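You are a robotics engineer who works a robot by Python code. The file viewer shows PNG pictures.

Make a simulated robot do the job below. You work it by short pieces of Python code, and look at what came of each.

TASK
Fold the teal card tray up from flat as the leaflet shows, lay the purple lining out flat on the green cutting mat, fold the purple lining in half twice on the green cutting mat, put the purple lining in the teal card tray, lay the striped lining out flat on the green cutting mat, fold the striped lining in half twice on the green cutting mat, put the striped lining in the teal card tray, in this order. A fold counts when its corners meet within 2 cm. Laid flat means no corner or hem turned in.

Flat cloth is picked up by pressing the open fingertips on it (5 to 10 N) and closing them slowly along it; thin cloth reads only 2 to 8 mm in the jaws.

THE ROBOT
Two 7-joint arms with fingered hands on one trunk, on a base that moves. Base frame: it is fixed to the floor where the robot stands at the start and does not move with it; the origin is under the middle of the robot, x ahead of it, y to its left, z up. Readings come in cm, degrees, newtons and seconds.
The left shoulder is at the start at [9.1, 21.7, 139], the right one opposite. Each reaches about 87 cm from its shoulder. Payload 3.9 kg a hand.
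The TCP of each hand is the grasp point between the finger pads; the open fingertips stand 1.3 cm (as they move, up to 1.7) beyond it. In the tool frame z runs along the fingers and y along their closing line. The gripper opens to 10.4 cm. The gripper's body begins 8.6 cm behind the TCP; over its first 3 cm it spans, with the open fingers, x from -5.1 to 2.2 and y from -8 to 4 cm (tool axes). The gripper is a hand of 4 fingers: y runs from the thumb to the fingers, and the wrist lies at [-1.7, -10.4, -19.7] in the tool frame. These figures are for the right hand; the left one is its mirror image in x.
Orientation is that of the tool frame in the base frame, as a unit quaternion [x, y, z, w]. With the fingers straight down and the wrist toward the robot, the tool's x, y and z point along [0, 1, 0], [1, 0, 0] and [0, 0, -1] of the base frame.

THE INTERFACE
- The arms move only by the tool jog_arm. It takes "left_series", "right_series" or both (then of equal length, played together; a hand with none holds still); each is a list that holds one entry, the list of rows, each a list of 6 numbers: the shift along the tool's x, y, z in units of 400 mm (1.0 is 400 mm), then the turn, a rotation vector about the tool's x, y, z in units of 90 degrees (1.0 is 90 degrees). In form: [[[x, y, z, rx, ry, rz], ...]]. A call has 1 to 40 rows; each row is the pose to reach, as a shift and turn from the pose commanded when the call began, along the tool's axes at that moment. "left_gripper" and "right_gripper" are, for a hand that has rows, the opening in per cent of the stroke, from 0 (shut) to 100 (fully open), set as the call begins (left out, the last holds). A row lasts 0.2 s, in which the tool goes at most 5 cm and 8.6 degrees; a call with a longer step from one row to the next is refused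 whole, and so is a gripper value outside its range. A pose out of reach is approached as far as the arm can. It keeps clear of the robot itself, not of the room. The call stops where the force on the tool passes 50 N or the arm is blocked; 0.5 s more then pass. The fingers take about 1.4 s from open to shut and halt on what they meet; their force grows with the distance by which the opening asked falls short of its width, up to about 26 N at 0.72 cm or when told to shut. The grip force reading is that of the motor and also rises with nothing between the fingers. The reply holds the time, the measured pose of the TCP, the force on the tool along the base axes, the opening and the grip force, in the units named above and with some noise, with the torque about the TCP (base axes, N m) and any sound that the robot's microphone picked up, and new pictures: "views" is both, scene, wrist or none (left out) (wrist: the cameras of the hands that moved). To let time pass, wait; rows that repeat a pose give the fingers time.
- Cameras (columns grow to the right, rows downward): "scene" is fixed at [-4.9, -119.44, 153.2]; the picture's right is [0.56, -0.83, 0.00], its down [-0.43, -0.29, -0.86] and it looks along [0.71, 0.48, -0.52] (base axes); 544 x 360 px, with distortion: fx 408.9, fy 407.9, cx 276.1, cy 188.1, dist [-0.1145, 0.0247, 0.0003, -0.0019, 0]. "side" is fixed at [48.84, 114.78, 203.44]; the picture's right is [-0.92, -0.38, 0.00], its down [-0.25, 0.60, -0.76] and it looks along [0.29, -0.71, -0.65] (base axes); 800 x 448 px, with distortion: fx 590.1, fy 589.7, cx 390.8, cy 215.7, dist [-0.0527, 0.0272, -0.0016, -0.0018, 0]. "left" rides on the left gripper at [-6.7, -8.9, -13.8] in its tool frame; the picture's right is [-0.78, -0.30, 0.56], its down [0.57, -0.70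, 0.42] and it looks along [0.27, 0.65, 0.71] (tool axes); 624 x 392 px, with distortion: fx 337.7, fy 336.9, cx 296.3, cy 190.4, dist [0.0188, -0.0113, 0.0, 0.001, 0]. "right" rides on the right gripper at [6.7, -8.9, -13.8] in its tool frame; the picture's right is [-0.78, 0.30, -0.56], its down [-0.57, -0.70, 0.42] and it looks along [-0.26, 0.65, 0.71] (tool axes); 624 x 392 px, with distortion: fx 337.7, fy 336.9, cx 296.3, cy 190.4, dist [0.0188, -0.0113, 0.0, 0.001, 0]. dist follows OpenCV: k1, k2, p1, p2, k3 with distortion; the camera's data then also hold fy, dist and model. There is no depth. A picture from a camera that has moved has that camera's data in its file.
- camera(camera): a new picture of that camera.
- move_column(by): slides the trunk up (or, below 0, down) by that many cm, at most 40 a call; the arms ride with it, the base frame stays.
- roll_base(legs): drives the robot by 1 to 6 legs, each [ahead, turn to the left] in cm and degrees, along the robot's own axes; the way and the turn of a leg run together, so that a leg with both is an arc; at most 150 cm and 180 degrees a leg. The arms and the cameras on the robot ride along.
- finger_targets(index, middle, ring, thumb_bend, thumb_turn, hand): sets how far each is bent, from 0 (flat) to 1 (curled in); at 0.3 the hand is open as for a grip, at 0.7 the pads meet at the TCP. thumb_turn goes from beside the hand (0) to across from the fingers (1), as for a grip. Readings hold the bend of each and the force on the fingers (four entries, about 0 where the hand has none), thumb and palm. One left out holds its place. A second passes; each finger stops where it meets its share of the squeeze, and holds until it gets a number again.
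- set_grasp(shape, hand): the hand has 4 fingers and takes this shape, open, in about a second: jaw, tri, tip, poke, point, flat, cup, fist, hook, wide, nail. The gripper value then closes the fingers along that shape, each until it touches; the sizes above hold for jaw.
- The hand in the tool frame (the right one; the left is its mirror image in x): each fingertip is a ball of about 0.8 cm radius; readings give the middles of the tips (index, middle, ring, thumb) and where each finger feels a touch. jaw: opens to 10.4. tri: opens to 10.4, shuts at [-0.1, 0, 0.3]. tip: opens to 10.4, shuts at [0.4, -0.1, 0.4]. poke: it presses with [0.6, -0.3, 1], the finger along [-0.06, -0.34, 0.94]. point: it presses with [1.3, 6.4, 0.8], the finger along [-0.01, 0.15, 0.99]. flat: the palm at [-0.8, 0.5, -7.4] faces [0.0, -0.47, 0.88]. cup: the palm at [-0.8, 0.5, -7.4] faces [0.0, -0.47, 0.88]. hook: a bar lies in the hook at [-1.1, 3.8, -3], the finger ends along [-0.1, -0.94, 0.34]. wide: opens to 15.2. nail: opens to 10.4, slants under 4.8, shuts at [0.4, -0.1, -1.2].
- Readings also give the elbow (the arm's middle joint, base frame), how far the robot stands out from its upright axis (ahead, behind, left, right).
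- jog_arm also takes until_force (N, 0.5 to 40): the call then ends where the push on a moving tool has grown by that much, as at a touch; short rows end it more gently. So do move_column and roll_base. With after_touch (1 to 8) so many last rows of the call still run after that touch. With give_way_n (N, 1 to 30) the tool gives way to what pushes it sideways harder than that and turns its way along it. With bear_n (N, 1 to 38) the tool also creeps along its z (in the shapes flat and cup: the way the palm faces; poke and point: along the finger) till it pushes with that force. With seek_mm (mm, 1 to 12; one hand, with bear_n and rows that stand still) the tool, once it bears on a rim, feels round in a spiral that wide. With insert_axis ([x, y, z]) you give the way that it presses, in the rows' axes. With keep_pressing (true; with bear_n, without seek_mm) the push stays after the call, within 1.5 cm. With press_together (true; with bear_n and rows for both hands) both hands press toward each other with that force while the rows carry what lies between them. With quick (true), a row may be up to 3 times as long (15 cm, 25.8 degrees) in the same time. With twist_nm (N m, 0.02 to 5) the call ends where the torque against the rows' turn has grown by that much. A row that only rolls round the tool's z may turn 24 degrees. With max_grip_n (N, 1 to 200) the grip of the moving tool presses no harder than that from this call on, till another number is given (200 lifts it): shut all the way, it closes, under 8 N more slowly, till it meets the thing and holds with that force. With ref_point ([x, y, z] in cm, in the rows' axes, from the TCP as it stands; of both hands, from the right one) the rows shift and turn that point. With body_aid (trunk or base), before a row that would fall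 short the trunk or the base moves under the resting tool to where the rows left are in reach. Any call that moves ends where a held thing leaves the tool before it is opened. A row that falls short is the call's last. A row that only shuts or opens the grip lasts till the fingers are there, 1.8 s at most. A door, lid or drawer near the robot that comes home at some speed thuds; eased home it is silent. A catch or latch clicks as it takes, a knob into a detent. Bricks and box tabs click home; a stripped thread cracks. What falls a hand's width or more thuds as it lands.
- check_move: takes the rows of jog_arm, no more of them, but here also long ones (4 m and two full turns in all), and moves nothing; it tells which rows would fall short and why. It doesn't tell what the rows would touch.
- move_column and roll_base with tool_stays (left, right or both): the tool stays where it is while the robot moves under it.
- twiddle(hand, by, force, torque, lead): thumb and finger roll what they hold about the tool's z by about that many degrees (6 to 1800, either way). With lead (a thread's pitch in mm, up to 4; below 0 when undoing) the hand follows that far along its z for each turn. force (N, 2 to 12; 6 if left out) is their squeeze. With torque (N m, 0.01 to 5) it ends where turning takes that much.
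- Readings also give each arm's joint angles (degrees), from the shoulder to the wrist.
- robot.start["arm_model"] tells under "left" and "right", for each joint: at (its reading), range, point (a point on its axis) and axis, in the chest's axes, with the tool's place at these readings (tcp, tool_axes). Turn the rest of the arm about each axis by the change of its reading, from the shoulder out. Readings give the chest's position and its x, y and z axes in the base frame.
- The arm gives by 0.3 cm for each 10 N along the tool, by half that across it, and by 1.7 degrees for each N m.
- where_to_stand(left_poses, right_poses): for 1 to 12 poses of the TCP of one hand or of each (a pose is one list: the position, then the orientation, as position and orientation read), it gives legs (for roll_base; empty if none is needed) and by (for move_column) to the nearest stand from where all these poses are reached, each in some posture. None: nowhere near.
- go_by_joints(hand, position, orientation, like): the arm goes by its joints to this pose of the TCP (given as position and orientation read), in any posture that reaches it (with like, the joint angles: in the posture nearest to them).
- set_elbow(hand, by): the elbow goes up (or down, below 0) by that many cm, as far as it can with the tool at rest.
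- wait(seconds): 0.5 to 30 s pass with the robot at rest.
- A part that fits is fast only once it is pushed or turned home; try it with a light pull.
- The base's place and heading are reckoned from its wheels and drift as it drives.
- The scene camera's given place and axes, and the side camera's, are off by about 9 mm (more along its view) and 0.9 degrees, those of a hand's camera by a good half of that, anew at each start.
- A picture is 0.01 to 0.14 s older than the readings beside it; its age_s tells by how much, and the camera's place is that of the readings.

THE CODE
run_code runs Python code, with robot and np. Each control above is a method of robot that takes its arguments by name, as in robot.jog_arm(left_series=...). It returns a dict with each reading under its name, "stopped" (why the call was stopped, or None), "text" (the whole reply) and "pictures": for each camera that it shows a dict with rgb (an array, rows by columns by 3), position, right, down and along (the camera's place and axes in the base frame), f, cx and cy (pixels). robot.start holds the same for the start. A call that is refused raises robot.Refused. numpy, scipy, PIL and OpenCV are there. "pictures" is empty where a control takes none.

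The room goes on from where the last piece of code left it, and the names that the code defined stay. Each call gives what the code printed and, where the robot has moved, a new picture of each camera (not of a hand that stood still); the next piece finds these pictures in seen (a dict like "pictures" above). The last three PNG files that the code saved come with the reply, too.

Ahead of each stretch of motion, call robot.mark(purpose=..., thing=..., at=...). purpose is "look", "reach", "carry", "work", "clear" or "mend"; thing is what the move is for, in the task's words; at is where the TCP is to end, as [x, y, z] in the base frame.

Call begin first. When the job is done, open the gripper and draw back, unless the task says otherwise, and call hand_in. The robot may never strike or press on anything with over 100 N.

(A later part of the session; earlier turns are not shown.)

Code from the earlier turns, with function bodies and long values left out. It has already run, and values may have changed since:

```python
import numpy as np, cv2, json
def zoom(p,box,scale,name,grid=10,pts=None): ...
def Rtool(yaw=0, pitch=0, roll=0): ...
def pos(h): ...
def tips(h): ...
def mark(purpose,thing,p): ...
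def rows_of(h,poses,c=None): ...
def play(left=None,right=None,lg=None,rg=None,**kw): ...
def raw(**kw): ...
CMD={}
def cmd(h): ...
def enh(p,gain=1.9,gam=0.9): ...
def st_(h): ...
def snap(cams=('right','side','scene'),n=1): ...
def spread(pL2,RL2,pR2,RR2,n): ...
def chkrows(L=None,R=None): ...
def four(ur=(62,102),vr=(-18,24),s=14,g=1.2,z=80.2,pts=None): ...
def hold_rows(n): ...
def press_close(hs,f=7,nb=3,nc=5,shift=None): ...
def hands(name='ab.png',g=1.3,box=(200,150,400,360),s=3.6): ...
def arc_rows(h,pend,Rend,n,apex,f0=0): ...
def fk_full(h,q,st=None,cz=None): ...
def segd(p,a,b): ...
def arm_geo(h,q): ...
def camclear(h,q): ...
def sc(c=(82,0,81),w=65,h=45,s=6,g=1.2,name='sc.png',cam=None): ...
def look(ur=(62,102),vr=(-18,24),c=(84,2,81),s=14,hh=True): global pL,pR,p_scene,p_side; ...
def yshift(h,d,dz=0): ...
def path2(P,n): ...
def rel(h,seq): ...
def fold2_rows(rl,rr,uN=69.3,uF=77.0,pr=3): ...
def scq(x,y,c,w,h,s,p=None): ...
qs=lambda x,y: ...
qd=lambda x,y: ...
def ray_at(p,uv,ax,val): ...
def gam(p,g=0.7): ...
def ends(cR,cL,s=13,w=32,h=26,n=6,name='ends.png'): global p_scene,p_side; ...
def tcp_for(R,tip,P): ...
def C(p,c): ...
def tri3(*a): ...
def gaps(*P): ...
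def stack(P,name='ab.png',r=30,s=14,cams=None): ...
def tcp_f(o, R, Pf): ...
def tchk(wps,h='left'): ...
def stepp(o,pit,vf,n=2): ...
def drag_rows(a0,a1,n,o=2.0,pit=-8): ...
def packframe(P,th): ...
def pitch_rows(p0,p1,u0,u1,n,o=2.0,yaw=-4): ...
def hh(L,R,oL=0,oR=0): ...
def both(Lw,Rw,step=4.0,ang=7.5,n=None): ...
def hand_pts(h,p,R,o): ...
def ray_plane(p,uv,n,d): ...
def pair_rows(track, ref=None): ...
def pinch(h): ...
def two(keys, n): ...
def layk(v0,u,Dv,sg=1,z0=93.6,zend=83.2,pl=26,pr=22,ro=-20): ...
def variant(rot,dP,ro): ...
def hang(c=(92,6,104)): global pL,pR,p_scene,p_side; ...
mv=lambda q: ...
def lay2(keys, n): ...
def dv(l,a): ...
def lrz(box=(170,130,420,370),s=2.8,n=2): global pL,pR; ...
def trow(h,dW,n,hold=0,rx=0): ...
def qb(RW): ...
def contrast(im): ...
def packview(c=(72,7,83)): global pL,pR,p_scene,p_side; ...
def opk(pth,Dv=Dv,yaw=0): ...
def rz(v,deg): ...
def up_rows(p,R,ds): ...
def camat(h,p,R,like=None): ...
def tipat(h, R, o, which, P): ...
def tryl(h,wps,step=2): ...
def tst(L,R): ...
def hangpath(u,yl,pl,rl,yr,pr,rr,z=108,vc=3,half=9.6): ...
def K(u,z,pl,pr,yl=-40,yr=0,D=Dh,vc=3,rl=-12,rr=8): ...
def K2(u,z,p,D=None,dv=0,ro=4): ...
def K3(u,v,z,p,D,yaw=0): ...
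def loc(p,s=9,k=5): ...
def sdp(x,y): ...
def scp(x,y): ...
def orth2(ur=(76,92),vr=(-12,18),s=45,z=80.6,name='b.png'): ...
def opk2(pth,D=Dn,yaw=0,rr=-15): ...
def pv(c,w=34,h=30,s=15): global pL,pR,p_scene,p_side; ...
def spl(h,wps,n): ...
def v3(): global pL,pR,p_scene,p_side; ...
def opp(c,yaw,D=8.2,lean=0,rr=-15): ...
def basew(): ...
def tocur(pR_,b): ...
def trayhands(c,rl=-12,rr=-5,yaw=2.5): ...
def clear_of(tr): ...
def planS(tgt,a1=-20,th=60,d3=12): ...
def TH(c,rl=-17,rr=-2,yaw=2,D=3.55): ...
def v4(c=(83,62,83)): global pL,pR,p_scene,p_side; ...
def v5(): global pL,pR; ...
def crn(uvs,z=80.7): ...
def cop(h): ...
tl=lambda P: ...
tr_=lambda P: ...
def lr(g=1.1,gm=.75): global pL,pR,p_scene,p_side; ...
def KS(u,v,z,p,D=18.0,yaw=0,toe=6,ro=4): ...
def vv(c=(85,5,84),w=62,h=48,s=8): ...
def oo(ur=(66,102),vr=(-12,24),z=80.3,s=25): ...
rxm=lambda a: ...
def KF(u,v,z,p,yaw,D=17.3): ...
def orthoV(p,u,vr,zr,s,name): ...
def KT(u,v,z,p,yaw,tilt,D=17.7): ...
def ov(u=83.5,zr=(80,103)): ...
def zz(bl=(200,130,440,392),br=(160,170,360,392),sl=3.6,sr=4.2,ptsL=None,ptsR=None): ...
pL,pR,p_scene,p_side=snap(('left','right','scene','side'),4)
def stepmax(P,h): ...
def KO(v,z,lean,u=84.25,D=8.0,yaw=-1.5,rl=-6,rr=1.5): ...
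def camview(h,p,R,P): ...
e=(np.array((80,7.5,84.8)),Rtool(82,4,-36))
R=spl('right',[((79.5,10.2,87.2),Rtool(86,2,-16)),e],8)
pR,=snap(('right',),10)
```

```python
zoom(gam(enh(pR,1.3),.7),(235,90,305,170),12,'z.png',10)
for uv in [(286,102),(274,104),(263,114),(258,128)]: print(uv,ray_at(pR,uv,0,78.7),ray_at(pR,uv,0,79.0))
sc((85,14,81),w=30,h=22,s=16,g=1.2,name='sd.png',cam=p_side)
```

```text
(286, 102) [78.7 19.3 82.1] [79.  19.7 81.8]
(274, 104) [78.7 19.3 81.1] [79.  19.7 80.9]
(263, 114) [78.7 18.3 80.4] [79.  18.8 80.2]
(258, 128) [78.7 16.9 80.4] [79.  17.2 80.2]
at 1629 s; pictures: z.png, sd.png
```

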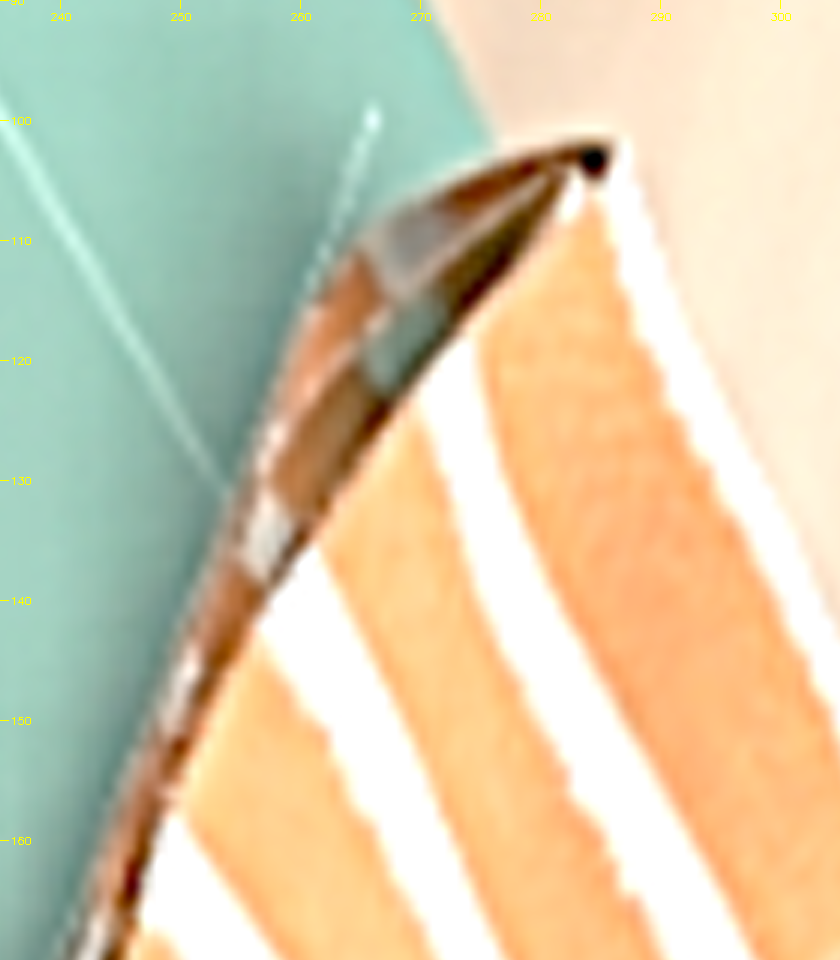

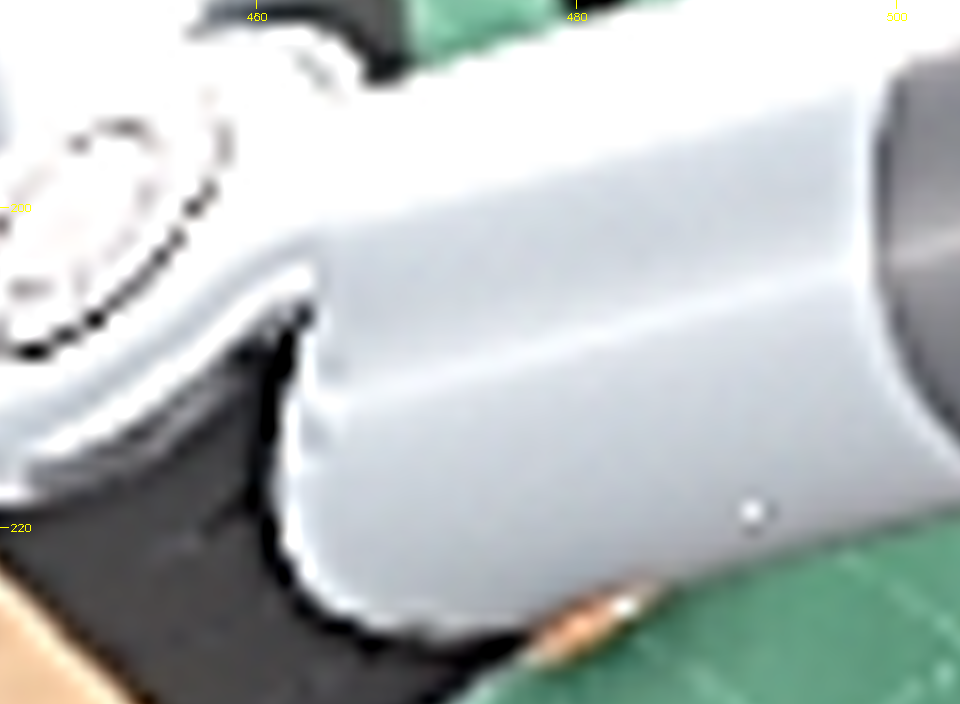

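```python
print(basew())
def KLR(k):
    m,d,Rl,Rr=k;m=np.array(m,float);return (m+d/2,Rl),(m-d/2,Rr)
for base in [(34.4,46,0),(34.4,48,0),(34.4,48,6),(34.4,50,0)]:
    for nm,keys in [('left',[KO(69,95,0,u=85,yaw=-4),KO(74.5,89,6,u=85.4,yaw=-4),KO(81.3,82.9,10,u=85.9,yaw=-4)]),('right',[KO(84,95,0,u=86,yaw=-4),KO(78,89,-6,u=85.6,yaw=-4),KO(71.5,82.9,-12,u=85.1,yaw=-4)])]:
        Ls=[tocur(KLR(k)[0],base) for k in keys];Rs=[tocur(KLR(k)[1],base) for k in keys]
        t=robot.check_move(left_series=[rows_of('left',Ls)],right_series=[rows_of('right',Rs)])['text']
        print(base,nm,[l[:150] for l in t.split('\n') if 'short' in l])
```

```text
[34.51696384 11.42069208  1.4       ]
(34.4, 46, 0) left ["right hand would fall short: row 3 (row 3: the arm would meet the robot's body; short by 7.3 cm and 3.0 degrees; no clear posture reaches the last pos"]
(34.4, 46, 0) right ["right hand would fall short: row 1, 2 (row 1: the arm would meet the robot's body; short by 4.2 cm and 4.0 degrees; the last pose is in reach with the"]
(34.4, 48, 0) left ["right hand would fall short: row 3 (row 3: the arm would meet the robot's body; short by 5.7 cm and 3.0 degrees; no clear posture reaches the last pos"]
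(34.4, 48, 0) right ["right hand would fall short: row 1 (row 1: the arm would meet the robot's body; short by 2.4 cm and 2.0 degrees; the last pose is in reach with the tr"]
(34.4, 48, 6) left ['left hand would fall short: row 3 (row 3: the arm is stretched; short by 1.3 cm and 1.0 degrees; the last pose is in reach with the trunk moved by -5.', "right hand would fall short: row 3 (row 3: the arm would meet the robot's body; short by 2.8 cm and 1.0 degrees; the last pose is in reach with the tr"]
(34.4, 48, 6) right []
(34.4, 50, 0) left ["right hand would fall short: row 3 (row 3: the arm would meet the robot's body; short by 3.9 cm and 2.0 degrees; the last pose is in reach with the tr"]
(34.4, 50, 0) right []
at 1629 s; pictures: scene, side
```

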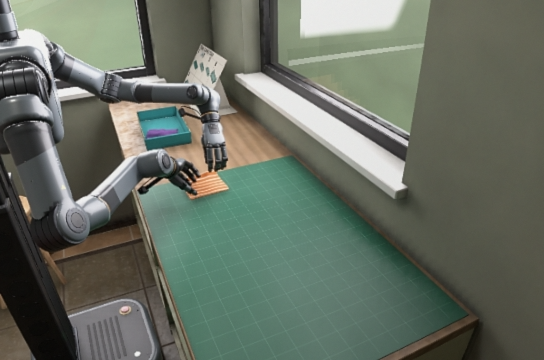

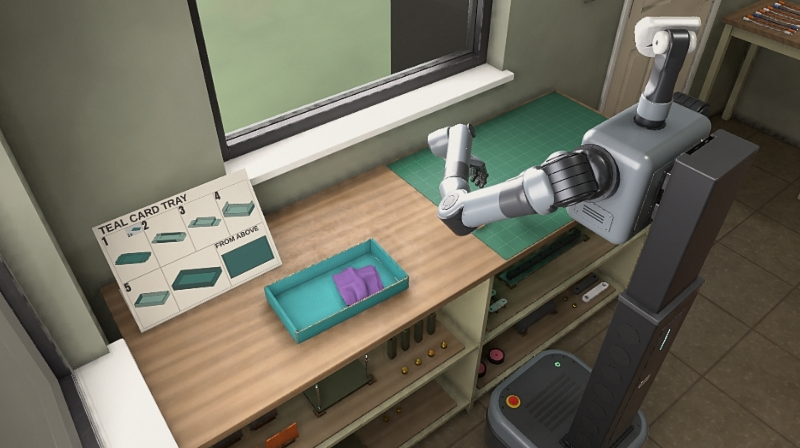

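```python
eL,eR=KLR(KO(18.9,82.7,7,u=84.45,yaw=-0.5));eL=(np.array((88.45,18.9,82.75)),eL[1]);eR=(np.array((80.5,18.85,82.7)),eR[1])
L=spl('left',[((88.5,16.5,87.6),Rtool(-91,4,-6)),((88.5,18.7,85.0),eL[1]),eL],13)
R=spl('right',[((79.4,12.5,86.3),Rtool(86,0,-17)),((80.1,17.8,85.3),Rtool(89,-5,-2)),((80.4,18.8,83.8),eR[1]),eR],13)
print(hh(L,R,3.4,3.4),stepmax(R,'right'));assert chkrows(L,R) and min(hh(L,R,3.4,3.4))[0]>=1.3
mark('reach','striped lining',eR[0])
play(L,R,32,32)
for h in ('left','right'): st_(h);print(np.round(tips(h),2))
vv((85,15,82),w=40,h=30,s=12)
```

```text
[(2.9, 0, 16), (3.0, 0, 16), (3.1, 0, 16), (3.1, 0, 16), (3.1, 0, 16), (3.1, 0, 16), (3.1, 0, 16), (3.2, 0, 16), (3.4, 32, 23), (2.5, 32, 23), (2.0, 32, 23), (1.5, 7, 32), (1.3, 7, 32)] (np.float64(1.439527741436371), np.float64(3.9722531271402755))
  > stops so far: 3, the hardest at 80 N
left 1632.1 None p [88.52 18.98 82.78] F [0.7 0.3 0.2] open 3.14 grip 0.0 ff [0.1, 0.0, 0.0, 0.1, 0.1, 0.0] bend [0.57, 0.57, 0.57, 0.58, 1.0]
[[87.51 16.43 82.81]
 [89.58 16.49 82.62]
 [91.64 16.52 82.75]
 [88.53 21.44 82.15]]
right 1632.1 None p [80.58 19.11 82.64] F [ 0.2 -0.3  0.4] open 3.49 grip 0.1 ff [0.1, 0.1, 0.1, 0.0, 0.1, 0.1] bend [0.57, 0.57, 0.57, 0.56, 1.0]
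[[79.72 21.55 82.03]
 [81.67 21.53 81.91]
 [83.76 21.59 82.37]
 [80.59 16.53 82.61]]
at 1632 s; pictures: scene, right, left, side, lr.png, a.png
```

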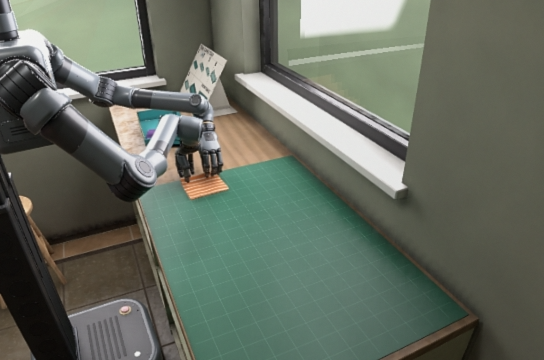

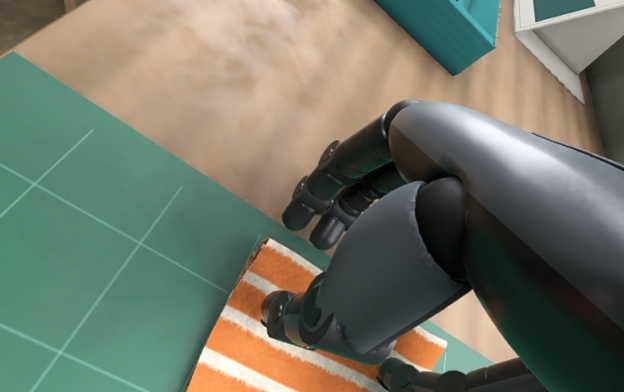

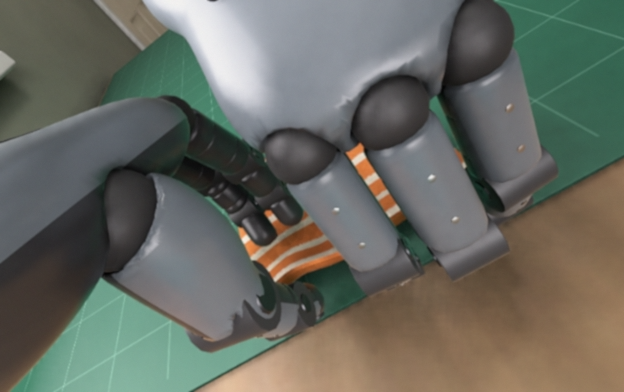

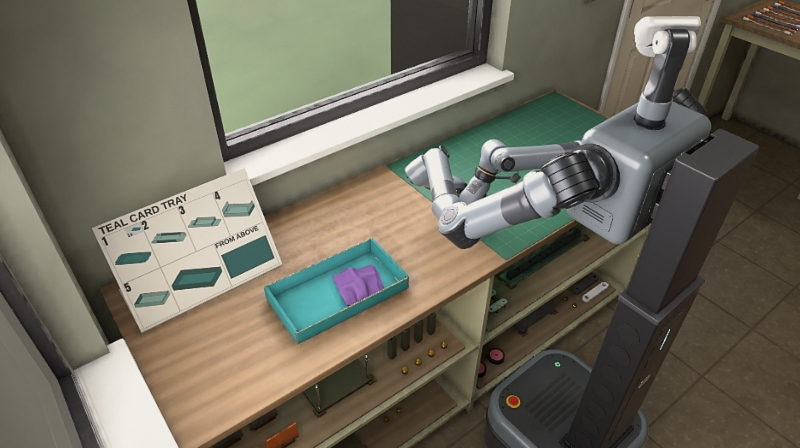

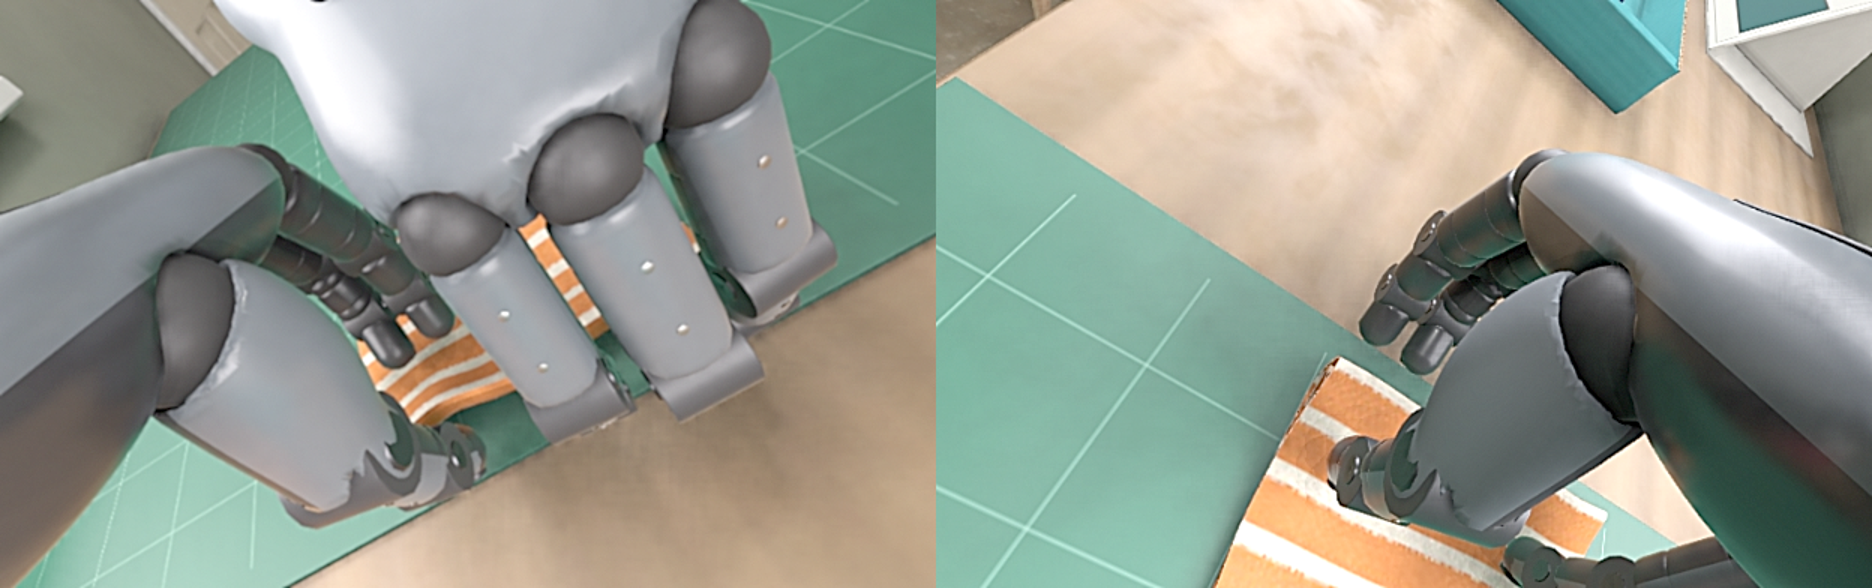

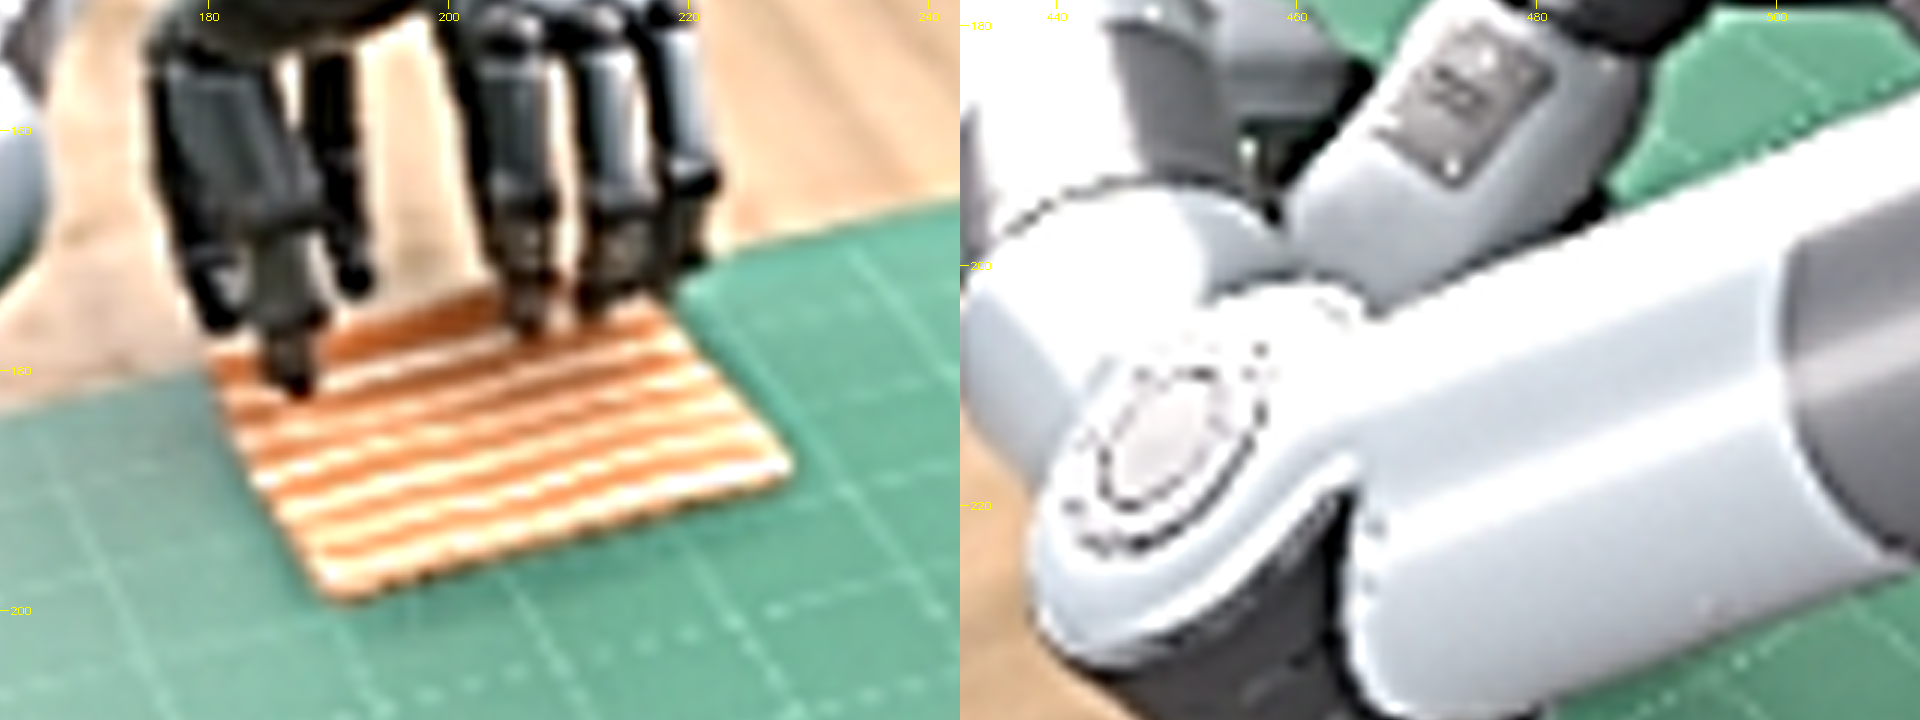

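```python
raw(left_series=trow('left',(0,-0.1,-0.75),2,2),right_series=trow('right',(-0.05,-0.25,-0.7),2,2),bear_n=4)
CMD['left']=CMD['right']=None
for h in ('left','right'): st_(h);print(cop(h));print(np.round(tips(h),2))
lr();zz((210,190,400,340),(200,180,450,392),5,4)
```

```text
> stops so far: 3, the hardest at 80 N
left 1633.4 None p [88.4  18.81 81.99] F [-0.2  1.5  5.1] open 3.19 grip 0.1 ff [0.1, 0.1, 0.0, 0.0, 4.3, 0.0] bend [0.57, 0.57, 0.57, 0.57, 1.0]
(array([-0.2,  1.5,  5.1]), array([-0.7,  2.1]))
[[87.39 16.26 82.01]
 [89.46 16.32 81.83]
 [91.52 16.34 81.97]
 [88.41 21.27 81.37]]
right 1633.4 None p [80.36 18.8  81.78] F [0.2 0.9 5.8] open 3.43 grip 0.1 ff [5.8, 0.2, 0.0, 0.0, 0.1, 0.0] bend [0.58, 0.57, 0.57, 0.56, 1.0]
(array([0.2, 0.9, 5.8]), array([-0.6,  2.4]))
[[79.51 21.15 81.14]
 [81.55 21.18 81.08]
 [83.54 21.29 81.54]
 [80.37 16.22 81.73]]
at 1633 s; pictures: scene, right, left, side, lr.png, hb.png
```

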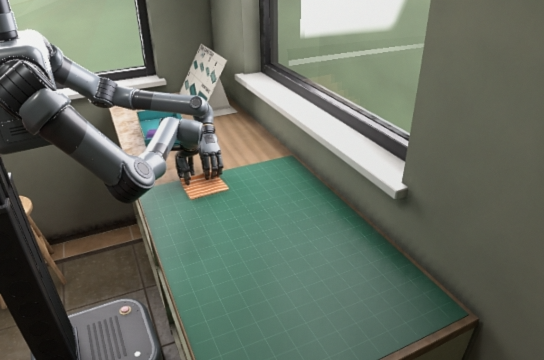

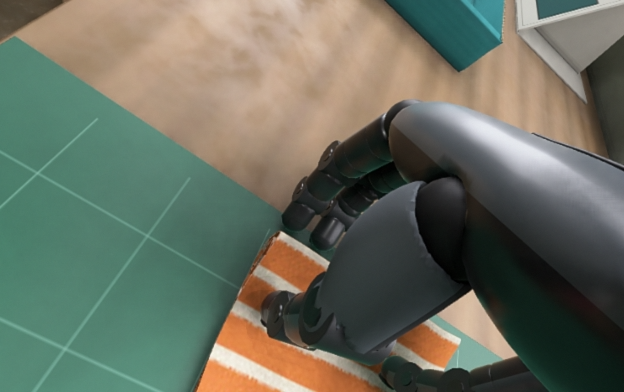

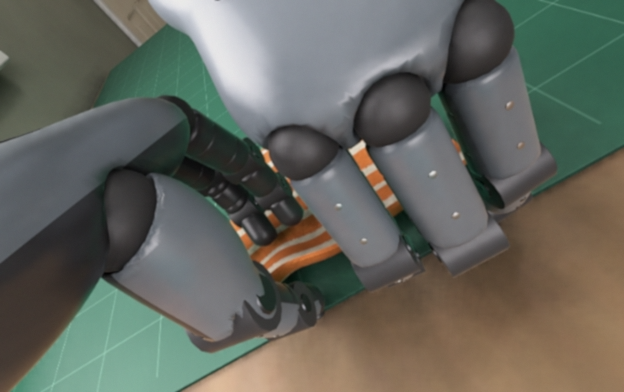

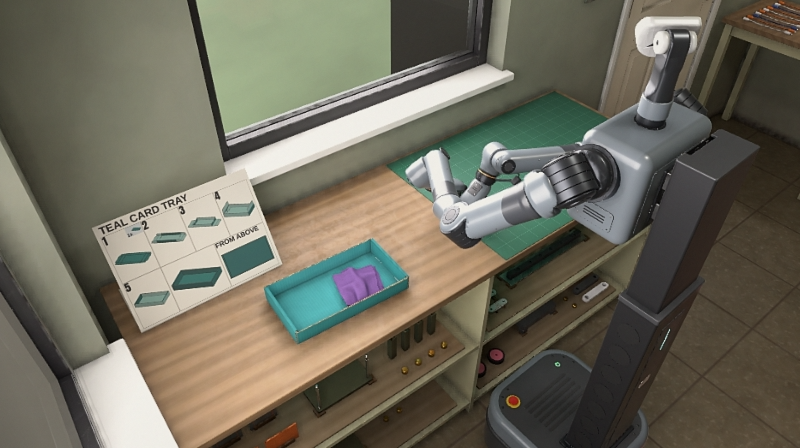

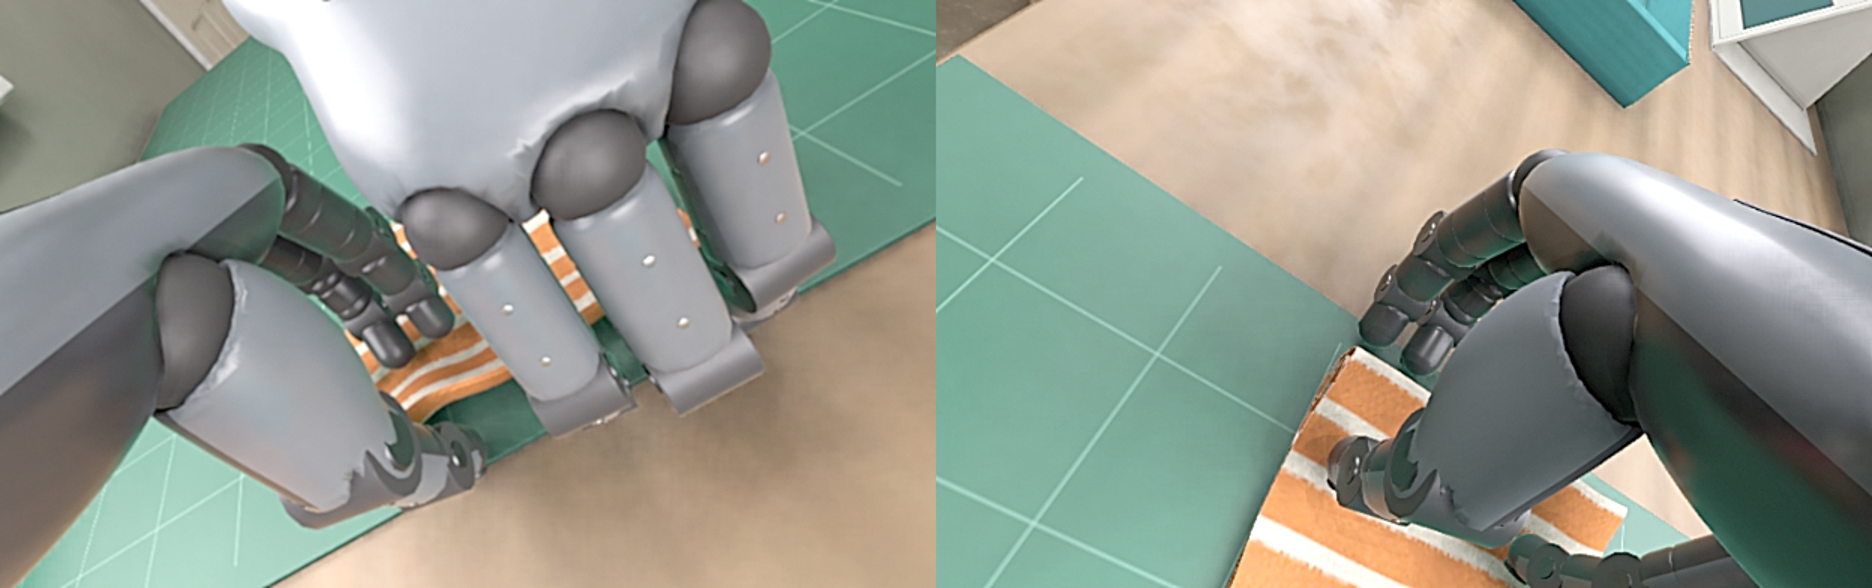

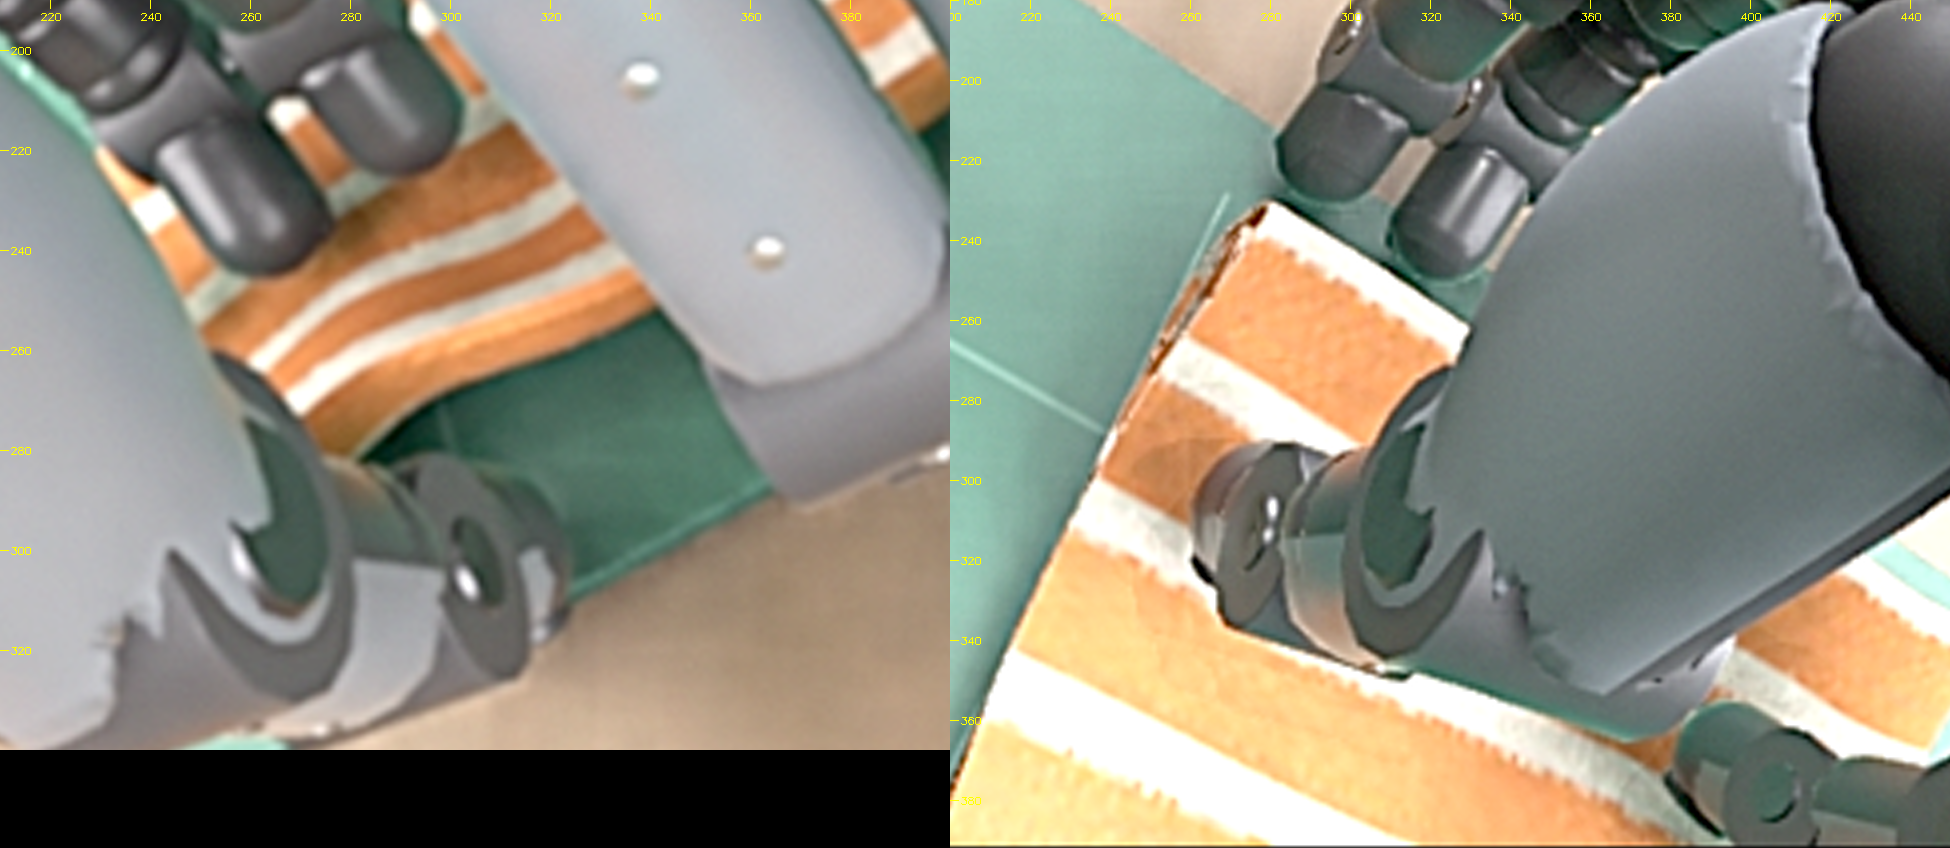

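```python
raw(left_series=trow('left',(0,0,-0.1),1,2,rx=3.2),right_series=trow('right',(0,0,-0.1),1,2,rx=-3.0),bear_n=5)
CMD['left']=CMD['right']=None
for h in ('left','right'): st_(h);print(cop(h));print(np.round(tips(h),2))
```

```text
> stops so far: 3, the hardest at 80 N
left 1634.5 None p [88.45 18.66 81.86] F [-1.4  0.6  4.7] open 3.21 grip 0.0 ff [0.1, 0.1, 0.0, 0.0, 4.6, 0.0] bend [0.57, 0.57, 0.57, 0.57, 1.0]
(array([-1.4,  0.6,  4.7]), array([-0.1,  2.4]))
[[87.44 16.12 81.74]
 [89.51 16.19 81.56]
 [91.57 16.21 81.71]
 [88.46 21.15 81.37]]
right 1634.5 None p [80.5  18.68 81.72] F [-1.3 -0.8  3. ] open 3.42 grip 0.1 ff [2.4, 0.5, 0.1, 0.0, 0.1, 0.1] bend [0.57, 0.57, 0.57, 0.56, 1.0]
(array([-1.3, -0.8,  3. ]), array([-1.1,  1.3]))
[[79.65 21.05 81.2 ]
 [81.69 21.09 81.14]
 [83.68 21.16 81.6 ]
 [80.48 16.21 81.58]]
at 1634 s; pictures: scene, left, side
```

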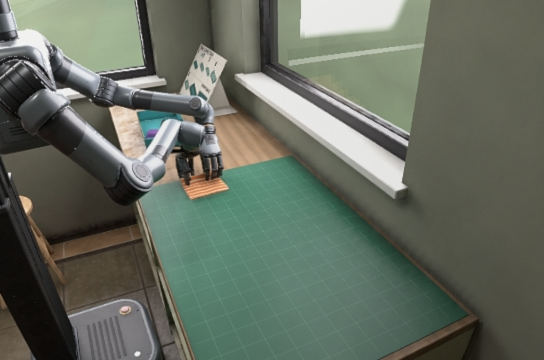

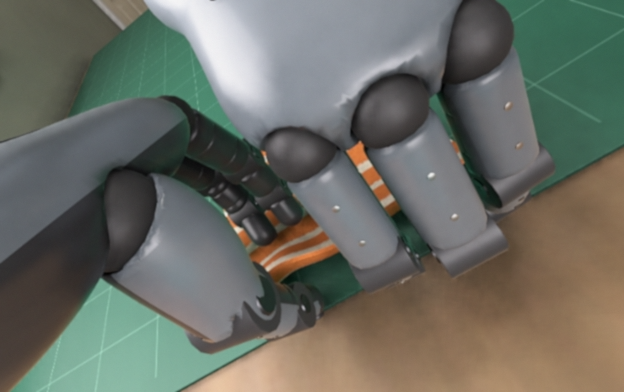

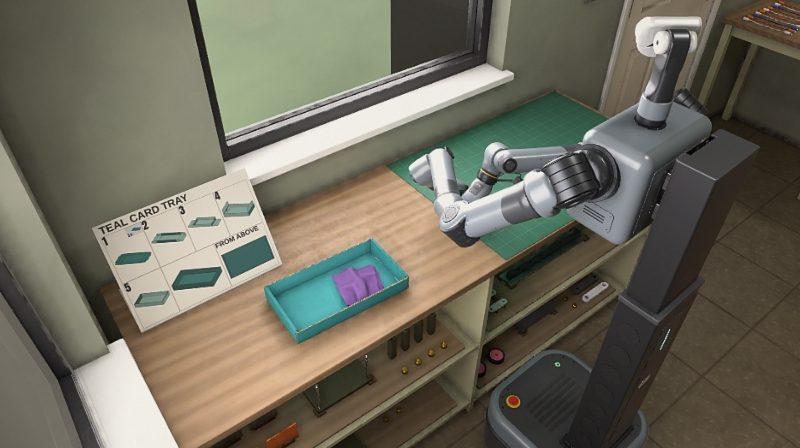

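```python
mark('carry','striped lining',pos('right')+np.array((0,-0.9,0)))
raw(left_series=trow('left',(0,-0.9,0),3,4,rx=0.9),right_series=trow('right',(0,-0.9,0),3,4,rx=-0.2),left_gripper=0.,right_gripper=0.,bear_n=5)
CMD['left']=CMD['right']=None
for h in ('left','right'): st_(h);print(cop(h));print(np.round(tips(h),2))
vv((85,15,82),w=40,h=30,s=12);zz((220,190,400,340),(200,190,460,392),5,4)
```

```text
> stops so far: 3, the hardest at 80 N
left 1636.4 None p [88.38 17.88 81.67] F [-1.8 -0.2  4.1] open 0.0 grip 26.0 ff [0.0, 0.0, 0.1, 0.0, 0.4, 0.1] bend [0.7, 0.72, 0.72, 0.68, 1.0]
(array([-1.8, -0.2,  4.1]), array([-0.2, -0.1]))
[[87.69 17.51 81.43]
 [89.52 17.62 81.4 ]
 [91.31 17.72 81.33]
 [88.39 19.01 81.23]]
right 1636.4 None p [80.55 18.04 81.73] F [0.9 1.7 5. ] open 0.02 grip 25.8 ff [0.0, 0.0, 0.0, 0.0, 0.0, 0.1] bend [0.69, 0.7, 0.71, 0.67, 1.0]
(array([0.9, 1.7, 5. ]), array([-0.5, -0.7]))
[[79.85 18.61 81.21]
 [81.72 18.42 81.15]
 [83.55 18.21 81.54]
 [80.49 16.63 81.53]]
at 1637 s; pictures: scene, right, left, side, lr.png, a.png, hb.png
```

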